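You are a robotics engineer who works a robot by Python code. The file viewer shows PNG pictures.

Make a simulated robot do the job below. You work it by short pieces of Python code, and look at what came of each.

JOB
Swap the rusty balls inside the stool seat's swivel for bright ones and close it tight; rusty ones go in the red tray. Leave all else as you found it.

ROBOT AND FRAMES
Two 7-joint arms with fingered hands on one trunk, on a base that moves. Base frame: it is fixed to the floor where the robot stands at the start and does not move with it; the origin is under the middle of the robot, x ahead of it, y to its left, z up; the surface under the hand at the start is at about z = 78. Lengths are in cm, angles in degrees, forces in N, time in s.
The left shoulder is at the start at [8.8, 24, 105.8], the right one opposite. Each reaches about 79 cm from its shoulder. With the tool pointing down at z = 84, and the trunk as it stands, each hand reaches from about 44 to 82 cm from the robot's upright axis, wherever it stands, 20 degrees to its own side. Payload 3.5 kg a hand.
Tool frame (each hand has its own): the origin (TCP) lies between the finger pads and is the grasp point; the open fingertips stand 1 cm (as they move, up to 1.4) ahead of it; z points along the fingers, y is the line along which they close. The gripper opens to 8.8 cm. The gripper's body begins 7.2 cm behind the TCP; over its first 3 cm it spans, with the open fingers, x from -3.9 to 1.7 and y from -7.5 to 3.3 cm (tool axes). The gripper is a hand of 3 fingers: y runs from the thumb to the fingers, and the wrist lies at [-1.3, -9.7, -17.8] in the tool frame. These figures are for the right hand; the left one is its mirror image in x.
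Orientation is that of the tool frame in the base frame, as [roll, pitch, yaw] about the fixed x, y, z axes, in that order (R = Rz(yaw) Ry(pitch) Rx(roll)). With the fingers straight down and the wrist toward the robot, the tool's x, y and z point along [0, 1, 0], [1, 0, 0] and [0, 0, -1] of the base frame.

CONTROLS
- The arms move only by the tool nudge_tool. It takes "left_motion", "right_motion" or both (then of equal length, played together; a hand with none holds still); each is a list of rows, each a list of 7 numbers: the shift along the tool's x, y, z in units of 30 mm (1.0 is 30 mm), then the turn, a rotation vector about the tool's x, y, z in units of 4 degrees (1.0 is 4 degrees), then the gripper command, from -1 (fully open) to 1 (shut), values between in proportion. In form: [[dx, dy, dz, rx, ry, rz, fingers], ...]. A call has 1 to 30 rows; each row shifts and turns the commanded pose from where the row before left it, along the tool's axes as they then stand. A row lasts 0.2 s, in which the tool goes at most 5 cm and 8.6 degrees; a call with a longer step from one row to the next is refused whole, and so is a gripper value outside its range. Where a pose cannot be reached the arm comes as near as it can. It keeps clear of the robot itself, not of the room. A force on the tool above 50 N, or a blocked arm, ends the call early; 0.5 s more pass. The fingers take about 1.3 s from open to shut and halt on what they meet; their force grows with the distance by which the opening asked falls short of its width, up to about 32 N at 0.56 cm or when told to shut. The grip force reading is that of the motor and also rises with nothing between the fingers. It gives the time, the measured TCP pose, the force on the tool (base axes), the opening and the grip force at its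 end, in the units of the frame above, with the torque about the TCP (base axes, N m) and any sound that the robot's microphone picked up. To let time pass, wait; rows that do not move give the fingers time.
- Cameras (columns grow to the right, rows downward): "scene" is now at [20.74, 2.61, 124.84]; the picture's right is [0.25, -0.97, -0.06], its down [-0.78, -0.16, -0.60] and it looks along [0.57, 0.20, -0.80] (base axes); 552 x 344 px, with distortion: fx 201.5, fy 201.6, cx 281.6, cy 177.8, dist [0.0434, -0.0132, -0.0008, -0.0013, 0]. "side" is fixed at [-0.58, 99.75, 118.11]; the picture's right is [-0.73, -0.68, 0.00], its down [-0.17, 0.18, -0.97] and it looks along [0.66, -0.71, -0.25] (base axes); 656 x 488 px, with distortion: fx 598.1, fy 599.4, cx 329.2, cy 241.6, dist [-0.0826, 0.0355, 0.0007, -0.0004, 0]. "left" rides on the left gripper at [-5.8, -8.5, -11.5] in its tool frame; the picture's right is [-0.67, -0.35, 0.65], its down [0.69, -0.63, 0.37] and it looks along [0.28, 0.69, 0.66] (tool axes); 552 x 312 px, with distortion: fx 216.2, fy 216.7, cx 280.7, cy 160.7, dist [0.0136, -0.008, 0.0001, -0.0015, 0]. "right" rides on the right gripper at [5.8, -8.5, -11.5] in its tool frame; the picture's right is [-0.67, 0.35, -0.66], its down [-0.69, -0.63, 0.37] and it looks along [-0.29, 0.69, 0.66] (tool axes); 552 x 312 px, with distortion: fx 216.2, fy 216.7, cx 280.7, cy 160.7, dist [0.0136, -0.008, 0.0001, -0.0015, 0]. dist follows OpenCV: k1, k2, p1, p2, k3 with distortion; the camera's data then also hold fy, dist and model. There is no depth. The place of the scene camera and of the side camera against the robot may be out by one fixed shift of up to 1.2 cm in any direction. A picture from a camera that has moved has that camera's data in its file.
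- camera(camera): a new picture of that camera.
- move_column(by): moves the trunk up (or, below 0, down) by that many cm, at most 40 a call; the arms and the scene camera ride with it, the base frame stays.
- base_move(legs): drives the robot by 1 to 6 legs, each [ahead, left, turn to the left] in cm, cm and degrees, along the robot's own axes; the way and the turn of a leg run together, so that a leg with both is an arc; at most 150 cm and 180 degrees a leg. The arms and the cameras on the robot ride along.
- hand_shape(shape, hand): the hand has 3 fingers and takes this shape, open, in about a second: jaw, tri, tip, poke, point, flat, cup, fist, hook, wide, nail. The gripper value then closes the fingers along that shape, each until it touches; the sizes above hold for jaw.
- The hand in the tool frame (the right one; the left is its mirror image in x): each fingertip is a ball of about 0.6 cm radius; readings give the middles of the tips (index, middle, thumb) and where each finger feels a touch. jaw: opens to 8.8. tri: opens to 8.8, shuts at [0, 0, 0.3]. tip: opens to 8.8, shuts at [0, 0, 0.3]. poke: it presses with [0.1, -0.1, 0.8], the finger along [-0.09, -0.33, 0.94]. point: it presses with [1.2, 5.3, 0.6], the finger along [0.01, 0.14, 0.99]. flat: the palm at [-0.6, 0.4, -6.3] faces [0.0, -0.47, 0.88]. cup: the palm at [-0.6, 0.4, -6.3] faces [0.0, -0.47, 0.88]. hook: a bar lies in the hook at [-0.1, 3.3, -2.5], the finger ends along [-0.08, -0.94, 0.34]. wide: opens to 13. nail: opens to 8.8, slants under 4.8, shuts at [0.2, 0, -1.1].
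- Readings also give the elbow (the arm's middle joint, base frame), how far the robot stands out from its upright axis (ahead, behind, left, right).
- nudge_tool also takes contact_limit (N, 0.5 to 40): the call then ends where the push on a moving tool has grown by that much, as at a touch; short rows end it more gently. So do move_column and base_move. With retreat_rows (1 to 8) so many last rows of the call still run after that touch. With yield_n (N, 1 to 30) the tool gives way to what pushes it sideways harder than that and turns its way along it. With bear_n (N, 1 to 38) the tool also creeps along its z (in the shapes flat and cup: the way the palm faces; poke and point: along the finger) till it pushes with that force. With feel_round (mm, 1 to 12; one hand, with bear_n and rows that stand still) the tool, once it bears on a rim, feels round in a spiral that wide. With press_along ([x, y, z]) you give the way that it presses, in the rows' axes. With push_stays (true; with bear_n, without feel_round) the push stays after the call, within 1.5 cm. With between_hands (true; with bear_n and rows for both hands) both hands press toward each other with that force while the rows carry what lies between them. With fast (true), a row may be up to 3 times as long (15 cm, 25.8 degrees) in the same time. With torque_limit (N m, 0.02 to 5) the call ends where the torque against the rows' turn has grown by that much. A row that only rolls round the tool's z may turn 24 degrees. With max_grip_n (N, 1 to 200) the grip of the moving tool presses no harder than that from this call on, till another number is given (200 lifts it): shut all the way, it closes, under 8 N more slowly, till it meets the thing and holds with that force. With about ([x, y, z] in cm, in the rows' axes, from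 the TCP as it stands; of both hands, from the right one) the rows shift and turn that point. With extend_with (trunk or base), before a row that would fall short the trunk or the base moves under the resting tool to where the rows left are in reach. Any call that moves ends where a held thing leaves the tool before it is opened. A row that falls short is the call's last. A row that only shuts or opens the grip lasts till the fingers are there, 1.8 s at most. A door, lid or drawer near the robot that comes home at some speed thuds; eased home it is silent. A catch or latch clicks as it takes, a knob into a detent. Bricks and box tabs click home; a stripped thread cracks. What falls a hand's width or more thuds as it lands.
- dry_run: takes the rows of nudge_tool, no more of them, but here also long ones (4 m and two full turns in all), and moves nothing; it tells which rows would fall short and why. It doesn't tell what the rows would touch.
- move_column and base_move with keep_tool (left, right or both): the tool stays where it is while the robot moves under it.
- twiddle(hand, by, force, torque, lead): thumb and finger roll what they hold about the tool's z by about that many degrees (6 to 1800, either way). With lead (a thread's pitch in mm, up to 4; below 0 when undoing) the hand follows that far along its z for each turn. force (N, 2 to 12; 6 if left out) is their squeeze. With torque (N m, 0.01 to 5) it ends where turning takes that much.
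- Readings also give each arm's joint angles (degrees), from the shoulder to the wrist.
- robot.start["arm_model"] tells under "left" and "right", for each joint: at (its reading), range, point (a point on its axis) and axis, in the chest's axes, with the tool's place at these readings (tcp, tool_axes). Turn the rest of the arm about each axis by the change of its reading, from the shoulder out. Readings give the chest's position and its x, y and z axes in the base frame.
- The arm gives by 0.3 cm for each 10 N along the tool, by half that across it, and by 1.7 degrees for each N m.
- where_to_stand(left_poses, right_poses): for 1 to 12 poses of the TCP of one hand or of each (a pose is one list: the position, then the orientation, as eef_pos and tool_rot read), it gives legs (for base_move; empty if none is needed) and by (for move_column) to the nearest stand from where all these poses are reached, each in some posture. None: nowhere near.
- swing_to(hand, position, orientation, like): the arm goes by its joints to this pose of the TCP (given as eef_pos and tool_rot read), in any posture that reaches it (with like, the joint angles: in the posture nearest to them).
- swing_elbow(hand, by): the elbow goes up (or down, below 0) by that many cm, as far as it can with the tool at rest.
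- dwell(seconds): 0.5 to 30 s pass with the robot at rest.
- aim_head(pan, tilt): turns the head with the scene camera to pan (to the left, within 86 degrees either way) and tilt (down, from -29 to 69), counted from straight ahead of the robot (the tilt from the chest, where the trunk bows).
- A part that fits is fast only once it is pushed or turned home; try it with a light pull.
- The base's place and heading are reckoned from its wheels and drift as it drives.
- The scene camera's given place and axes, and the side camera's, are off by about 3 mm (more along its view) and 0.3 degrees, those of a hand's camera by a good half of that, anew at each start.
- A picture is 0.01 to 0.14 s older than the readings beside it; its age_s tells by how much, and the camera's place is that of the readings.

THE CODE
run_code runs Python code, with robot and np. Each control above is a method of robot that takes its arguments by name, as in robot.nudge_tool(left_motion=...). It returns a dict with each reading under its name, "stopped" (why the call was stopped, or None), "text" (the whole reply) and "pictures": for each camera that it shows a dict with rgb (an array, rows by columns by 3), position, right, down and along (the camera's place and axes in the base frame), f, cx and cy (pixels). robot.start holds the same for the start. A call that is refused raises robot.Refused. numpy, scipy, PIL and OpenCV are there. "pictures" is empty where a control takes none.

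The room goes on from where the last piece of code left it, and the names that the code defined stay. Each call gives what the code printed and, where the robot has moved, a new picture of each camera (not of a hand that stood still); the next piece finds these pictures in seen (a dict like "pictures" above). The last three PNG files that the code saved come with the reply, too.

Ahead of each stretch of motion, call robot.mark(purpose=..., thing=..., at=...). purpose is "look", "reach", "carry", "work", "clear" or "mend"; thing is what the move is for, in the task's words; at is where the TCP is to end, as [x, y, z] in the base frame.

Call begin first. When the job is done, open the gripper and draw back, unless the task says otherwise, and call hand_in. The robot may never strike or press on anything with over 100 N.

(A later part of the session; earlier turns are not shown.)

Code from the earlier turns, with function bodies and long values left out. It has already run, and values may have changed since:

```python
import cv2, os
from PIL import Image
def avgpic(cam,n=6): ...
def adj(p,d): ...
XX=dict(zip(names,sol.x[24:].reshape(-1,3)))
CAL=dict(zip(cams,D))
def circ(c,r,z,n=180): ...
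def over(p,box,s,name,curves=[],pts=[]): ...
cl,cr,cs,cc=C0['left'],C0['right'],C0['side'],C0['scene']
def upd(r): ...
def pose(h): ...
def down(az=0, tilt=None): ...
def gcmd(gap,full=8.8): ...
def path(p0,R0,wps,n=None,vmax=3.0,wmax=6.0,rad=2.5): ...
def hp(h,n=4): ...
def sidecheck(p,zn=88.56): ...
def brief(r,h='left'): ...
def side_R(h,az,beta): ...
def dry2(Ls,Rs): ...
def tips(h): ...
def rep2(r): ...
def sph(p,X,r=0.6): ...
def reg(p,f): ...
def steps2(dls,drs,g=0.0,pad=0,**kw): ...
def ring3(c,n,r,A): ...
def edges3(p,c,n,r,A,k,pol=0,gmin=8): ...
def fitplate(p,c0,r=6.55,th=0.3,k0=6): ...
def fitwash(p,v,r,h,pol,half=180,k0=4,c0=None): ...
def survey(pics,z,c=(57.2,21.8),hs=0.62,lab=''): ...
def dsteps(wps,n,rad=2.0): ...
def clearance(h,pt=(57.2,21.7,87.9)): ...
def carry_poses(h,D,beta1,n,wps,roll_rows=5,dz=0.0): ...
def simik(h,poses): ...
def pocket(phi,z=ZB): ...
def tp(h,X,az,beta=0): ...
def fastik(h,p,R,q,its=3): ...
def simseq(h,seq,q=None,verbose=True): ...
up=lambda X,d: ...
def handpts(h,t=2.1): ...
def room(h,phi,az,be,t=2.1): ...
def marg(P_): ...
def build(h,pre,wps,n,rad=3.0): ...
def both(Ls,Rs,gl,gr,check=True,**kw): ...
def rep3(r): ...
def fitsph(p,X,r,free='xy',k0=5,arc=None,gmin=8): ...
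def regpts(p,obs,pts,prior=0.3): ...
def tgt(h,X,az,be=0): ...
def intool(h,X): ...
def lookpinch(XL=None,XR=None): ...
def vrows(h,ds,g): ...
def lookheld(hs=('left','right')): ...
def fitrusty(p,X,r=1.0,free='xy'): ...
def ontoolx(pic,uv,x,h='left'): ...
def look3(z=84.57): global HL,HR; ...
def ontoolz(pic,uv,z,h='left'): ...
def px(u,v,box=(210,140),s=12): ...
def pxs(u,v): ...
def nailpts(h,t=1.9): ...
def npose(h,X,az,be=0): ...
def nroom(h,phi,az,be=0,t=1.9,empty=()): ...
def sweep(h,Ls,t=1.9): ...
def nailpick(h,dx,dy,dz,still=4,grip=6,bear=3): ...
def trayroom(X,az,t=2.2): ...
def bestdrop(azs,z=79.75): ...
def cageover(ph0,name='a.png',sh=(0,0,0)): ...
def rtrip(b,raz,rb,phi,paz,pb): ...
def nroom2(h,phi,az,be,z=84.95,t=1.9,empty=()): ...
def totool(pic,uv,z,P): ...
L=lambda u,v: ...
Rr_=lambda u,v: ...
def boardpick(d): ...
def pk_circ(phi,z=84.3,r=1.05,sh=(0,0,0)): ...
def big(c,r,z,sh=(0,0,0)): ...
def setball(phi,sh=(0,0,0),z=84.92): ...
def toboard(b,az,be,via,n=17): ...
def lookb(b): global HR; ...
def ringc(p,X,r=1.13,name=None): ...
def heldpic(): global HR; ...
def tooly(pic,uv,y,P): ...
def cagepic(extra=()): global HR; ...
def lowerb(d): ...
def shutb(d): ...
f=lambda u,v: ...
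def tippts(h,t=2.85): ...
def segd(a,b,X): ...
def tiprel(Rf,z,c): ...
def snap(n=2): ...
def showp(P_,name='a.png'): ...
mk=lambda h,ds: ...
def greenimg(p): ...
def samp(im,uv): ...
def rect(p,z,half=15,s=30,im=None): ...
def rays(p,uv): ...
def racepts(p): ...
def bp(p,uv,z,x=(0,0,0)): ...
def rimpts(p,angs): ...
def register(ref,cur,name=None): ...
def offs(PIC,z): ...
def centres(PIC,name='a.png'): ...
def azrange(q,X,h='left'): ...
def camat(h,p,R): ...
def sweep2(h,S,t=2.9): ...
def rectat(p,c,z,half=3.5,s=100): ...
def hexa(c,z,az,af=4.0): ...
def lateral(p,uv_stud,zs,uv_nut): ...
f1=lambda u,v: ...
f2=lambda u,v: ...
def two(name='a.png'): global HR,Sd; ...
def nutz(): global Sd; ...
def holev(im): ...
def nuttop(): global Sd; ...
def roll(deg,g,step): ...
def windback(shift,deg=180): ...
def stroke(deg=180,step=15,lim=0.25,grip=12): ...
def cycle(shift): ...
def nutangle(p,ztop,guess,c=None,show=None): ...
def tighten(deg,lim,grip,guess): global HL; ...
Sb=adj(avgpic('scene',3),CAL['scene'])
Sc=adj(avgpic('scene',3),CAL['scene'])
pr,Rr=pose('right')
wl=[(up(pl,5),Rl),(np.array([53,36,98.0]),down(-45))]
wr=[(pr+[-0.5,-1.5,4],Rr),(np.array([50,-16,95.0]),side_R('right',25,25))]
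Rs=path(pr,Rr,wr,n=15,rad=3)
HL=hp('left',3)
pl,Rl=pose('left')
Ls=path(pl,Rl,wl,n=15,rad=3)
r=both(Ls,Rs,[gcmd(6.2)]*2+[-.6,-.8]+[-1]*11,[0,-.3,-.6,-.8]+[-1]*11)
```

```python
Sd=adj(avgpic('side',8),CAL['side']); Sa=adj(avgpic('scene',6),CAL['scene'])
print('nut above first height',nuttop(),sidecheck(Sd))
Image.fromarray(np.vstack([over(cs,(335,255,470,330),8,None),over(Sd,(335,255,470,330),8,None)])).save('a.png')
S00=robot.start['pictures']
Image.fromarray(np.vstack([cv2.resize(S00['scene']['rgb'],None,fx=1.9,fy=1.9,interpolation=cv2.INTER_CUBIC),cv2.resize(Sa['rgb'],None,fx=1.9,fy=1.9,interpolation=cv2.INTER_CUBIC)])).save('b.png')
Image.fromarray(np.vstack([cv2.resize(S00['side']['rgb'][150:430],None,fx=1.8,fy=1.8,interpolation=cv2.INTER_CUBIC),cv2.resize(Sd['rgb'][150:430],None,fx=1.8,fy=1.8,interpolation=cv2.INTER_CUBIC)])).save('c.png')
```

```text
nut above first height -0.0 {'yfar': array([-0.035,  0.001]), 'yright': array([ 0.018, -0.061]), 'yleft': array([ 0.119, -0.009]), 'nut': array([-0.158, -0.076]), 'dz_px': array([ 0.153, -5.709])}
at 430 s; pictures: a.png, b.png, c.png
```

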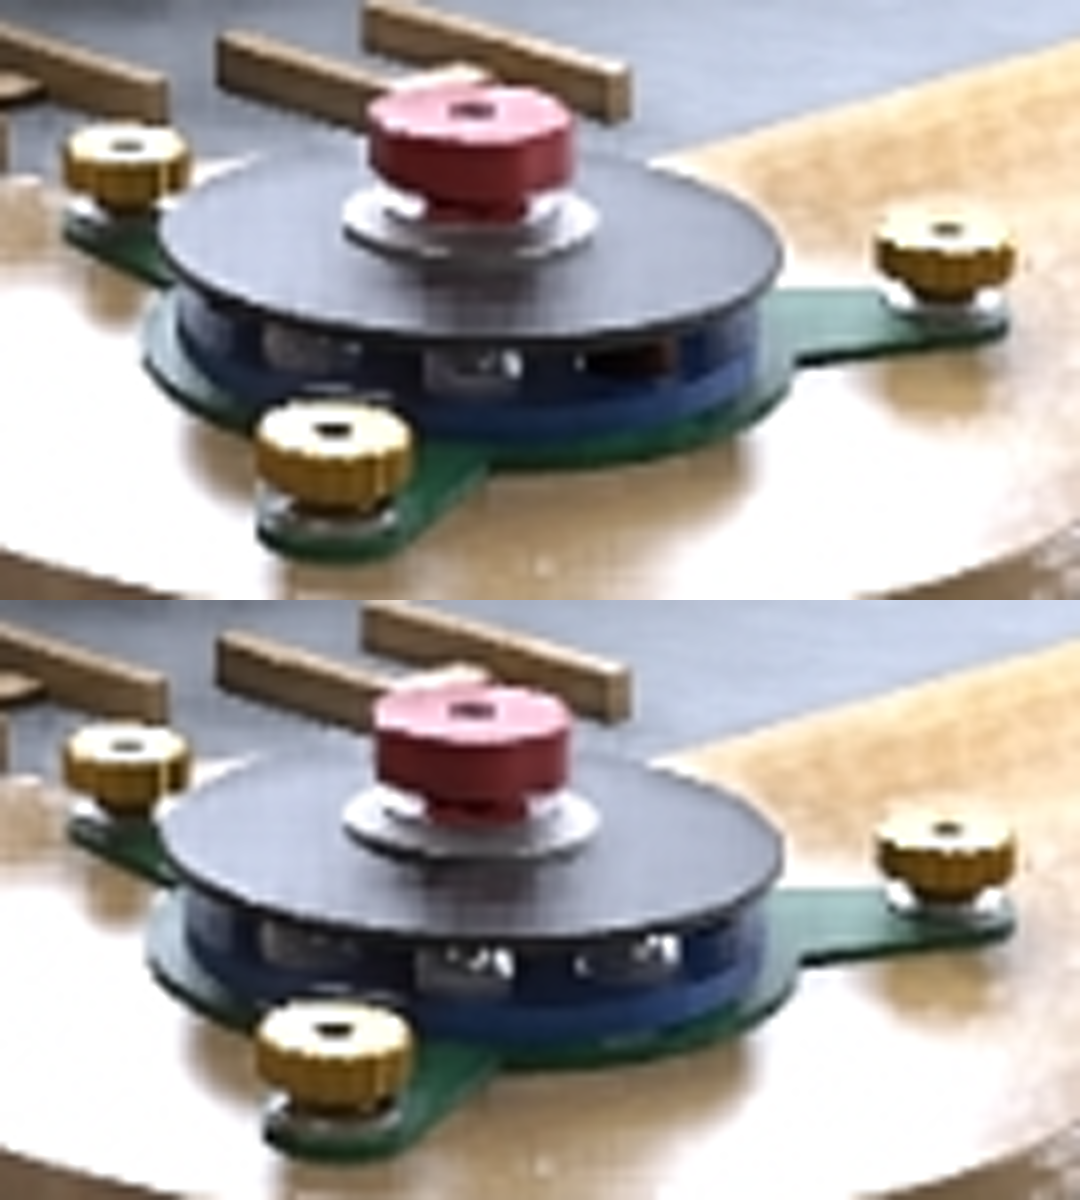

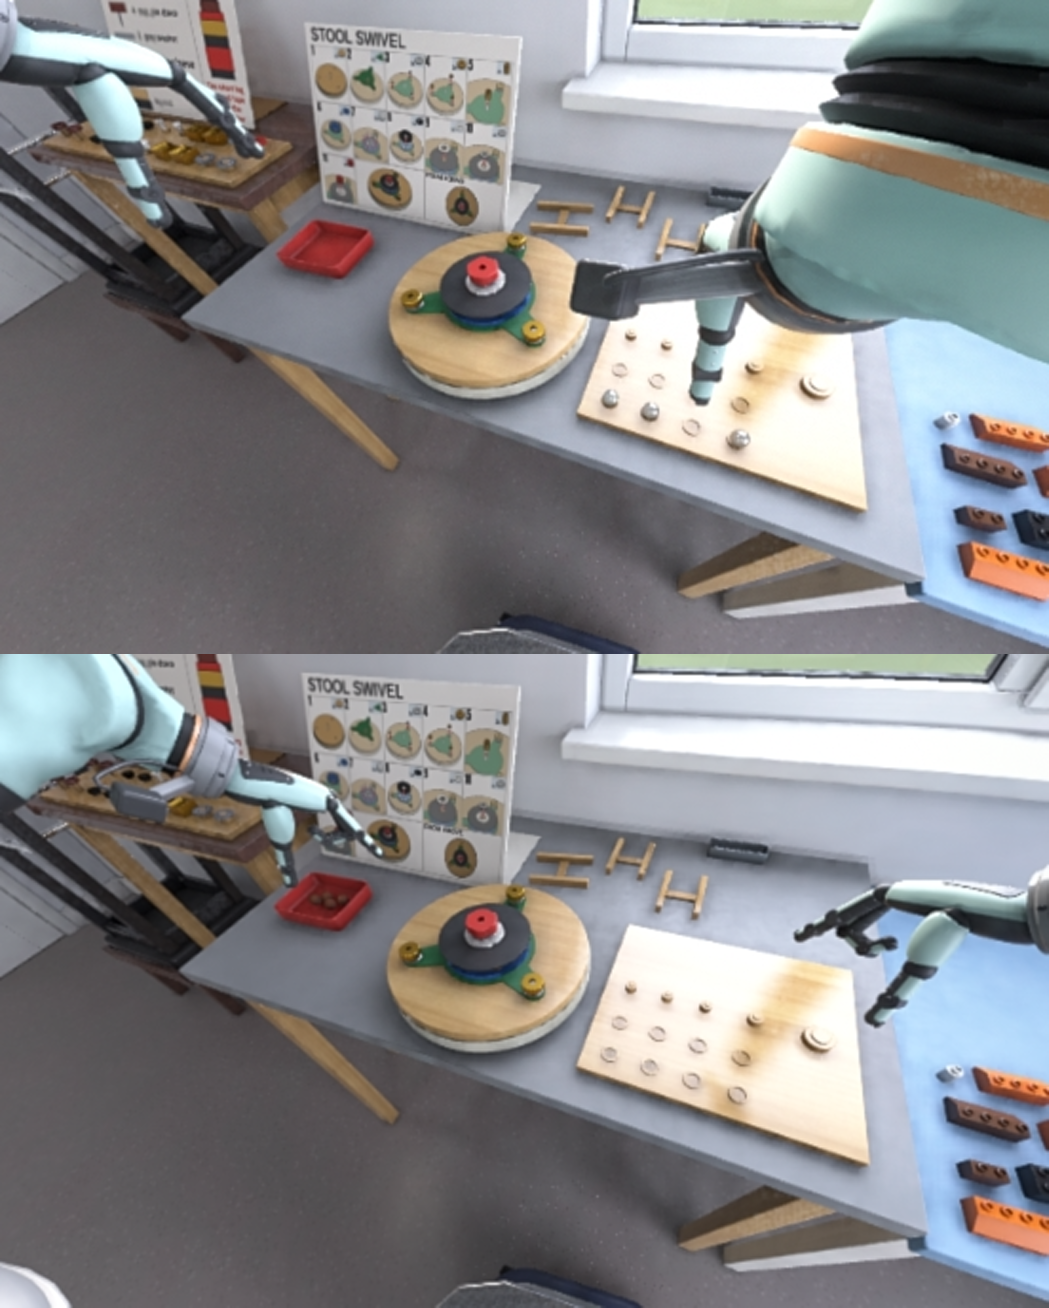

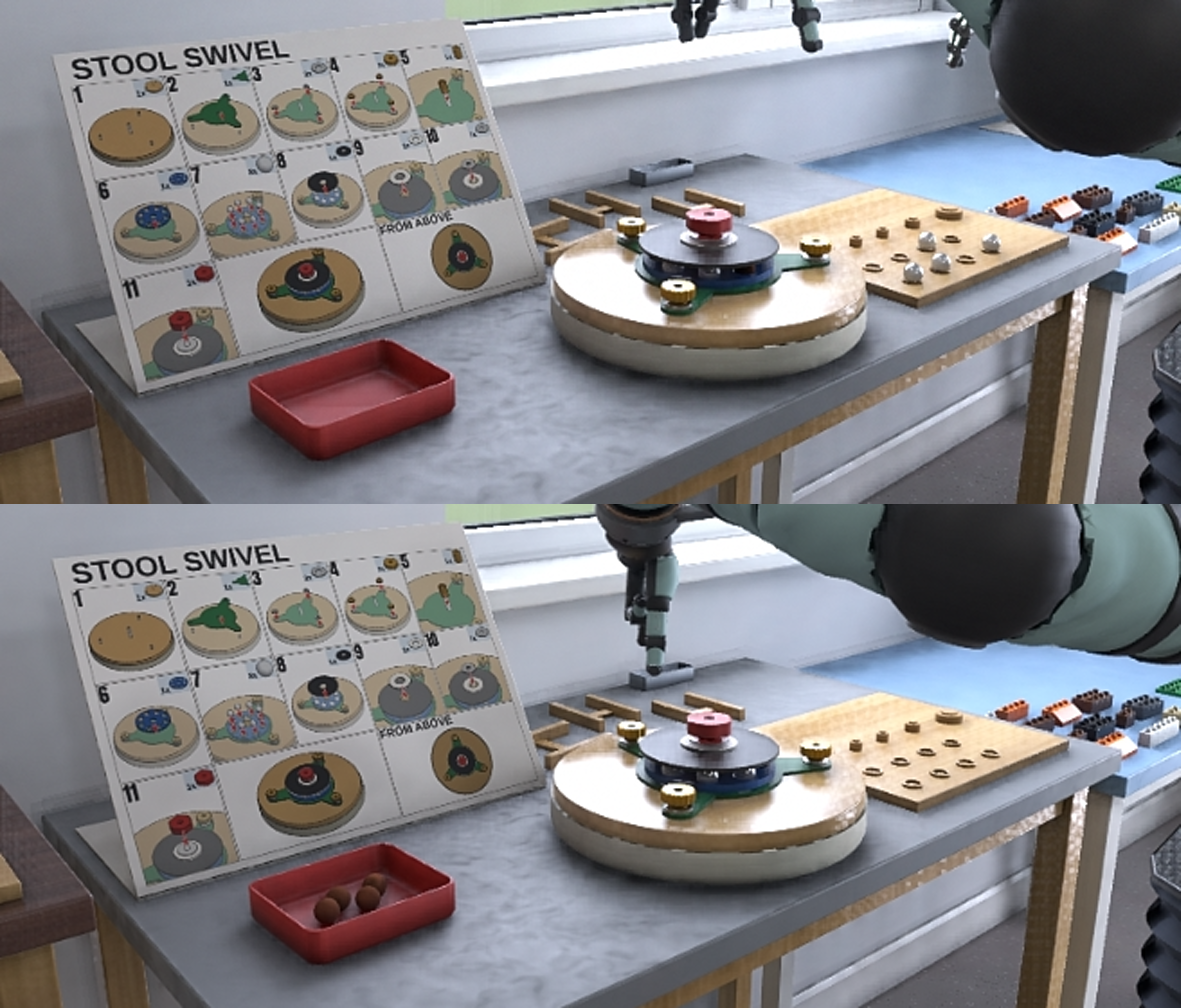

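Request:
hand_in()

```text
Handed in.
```

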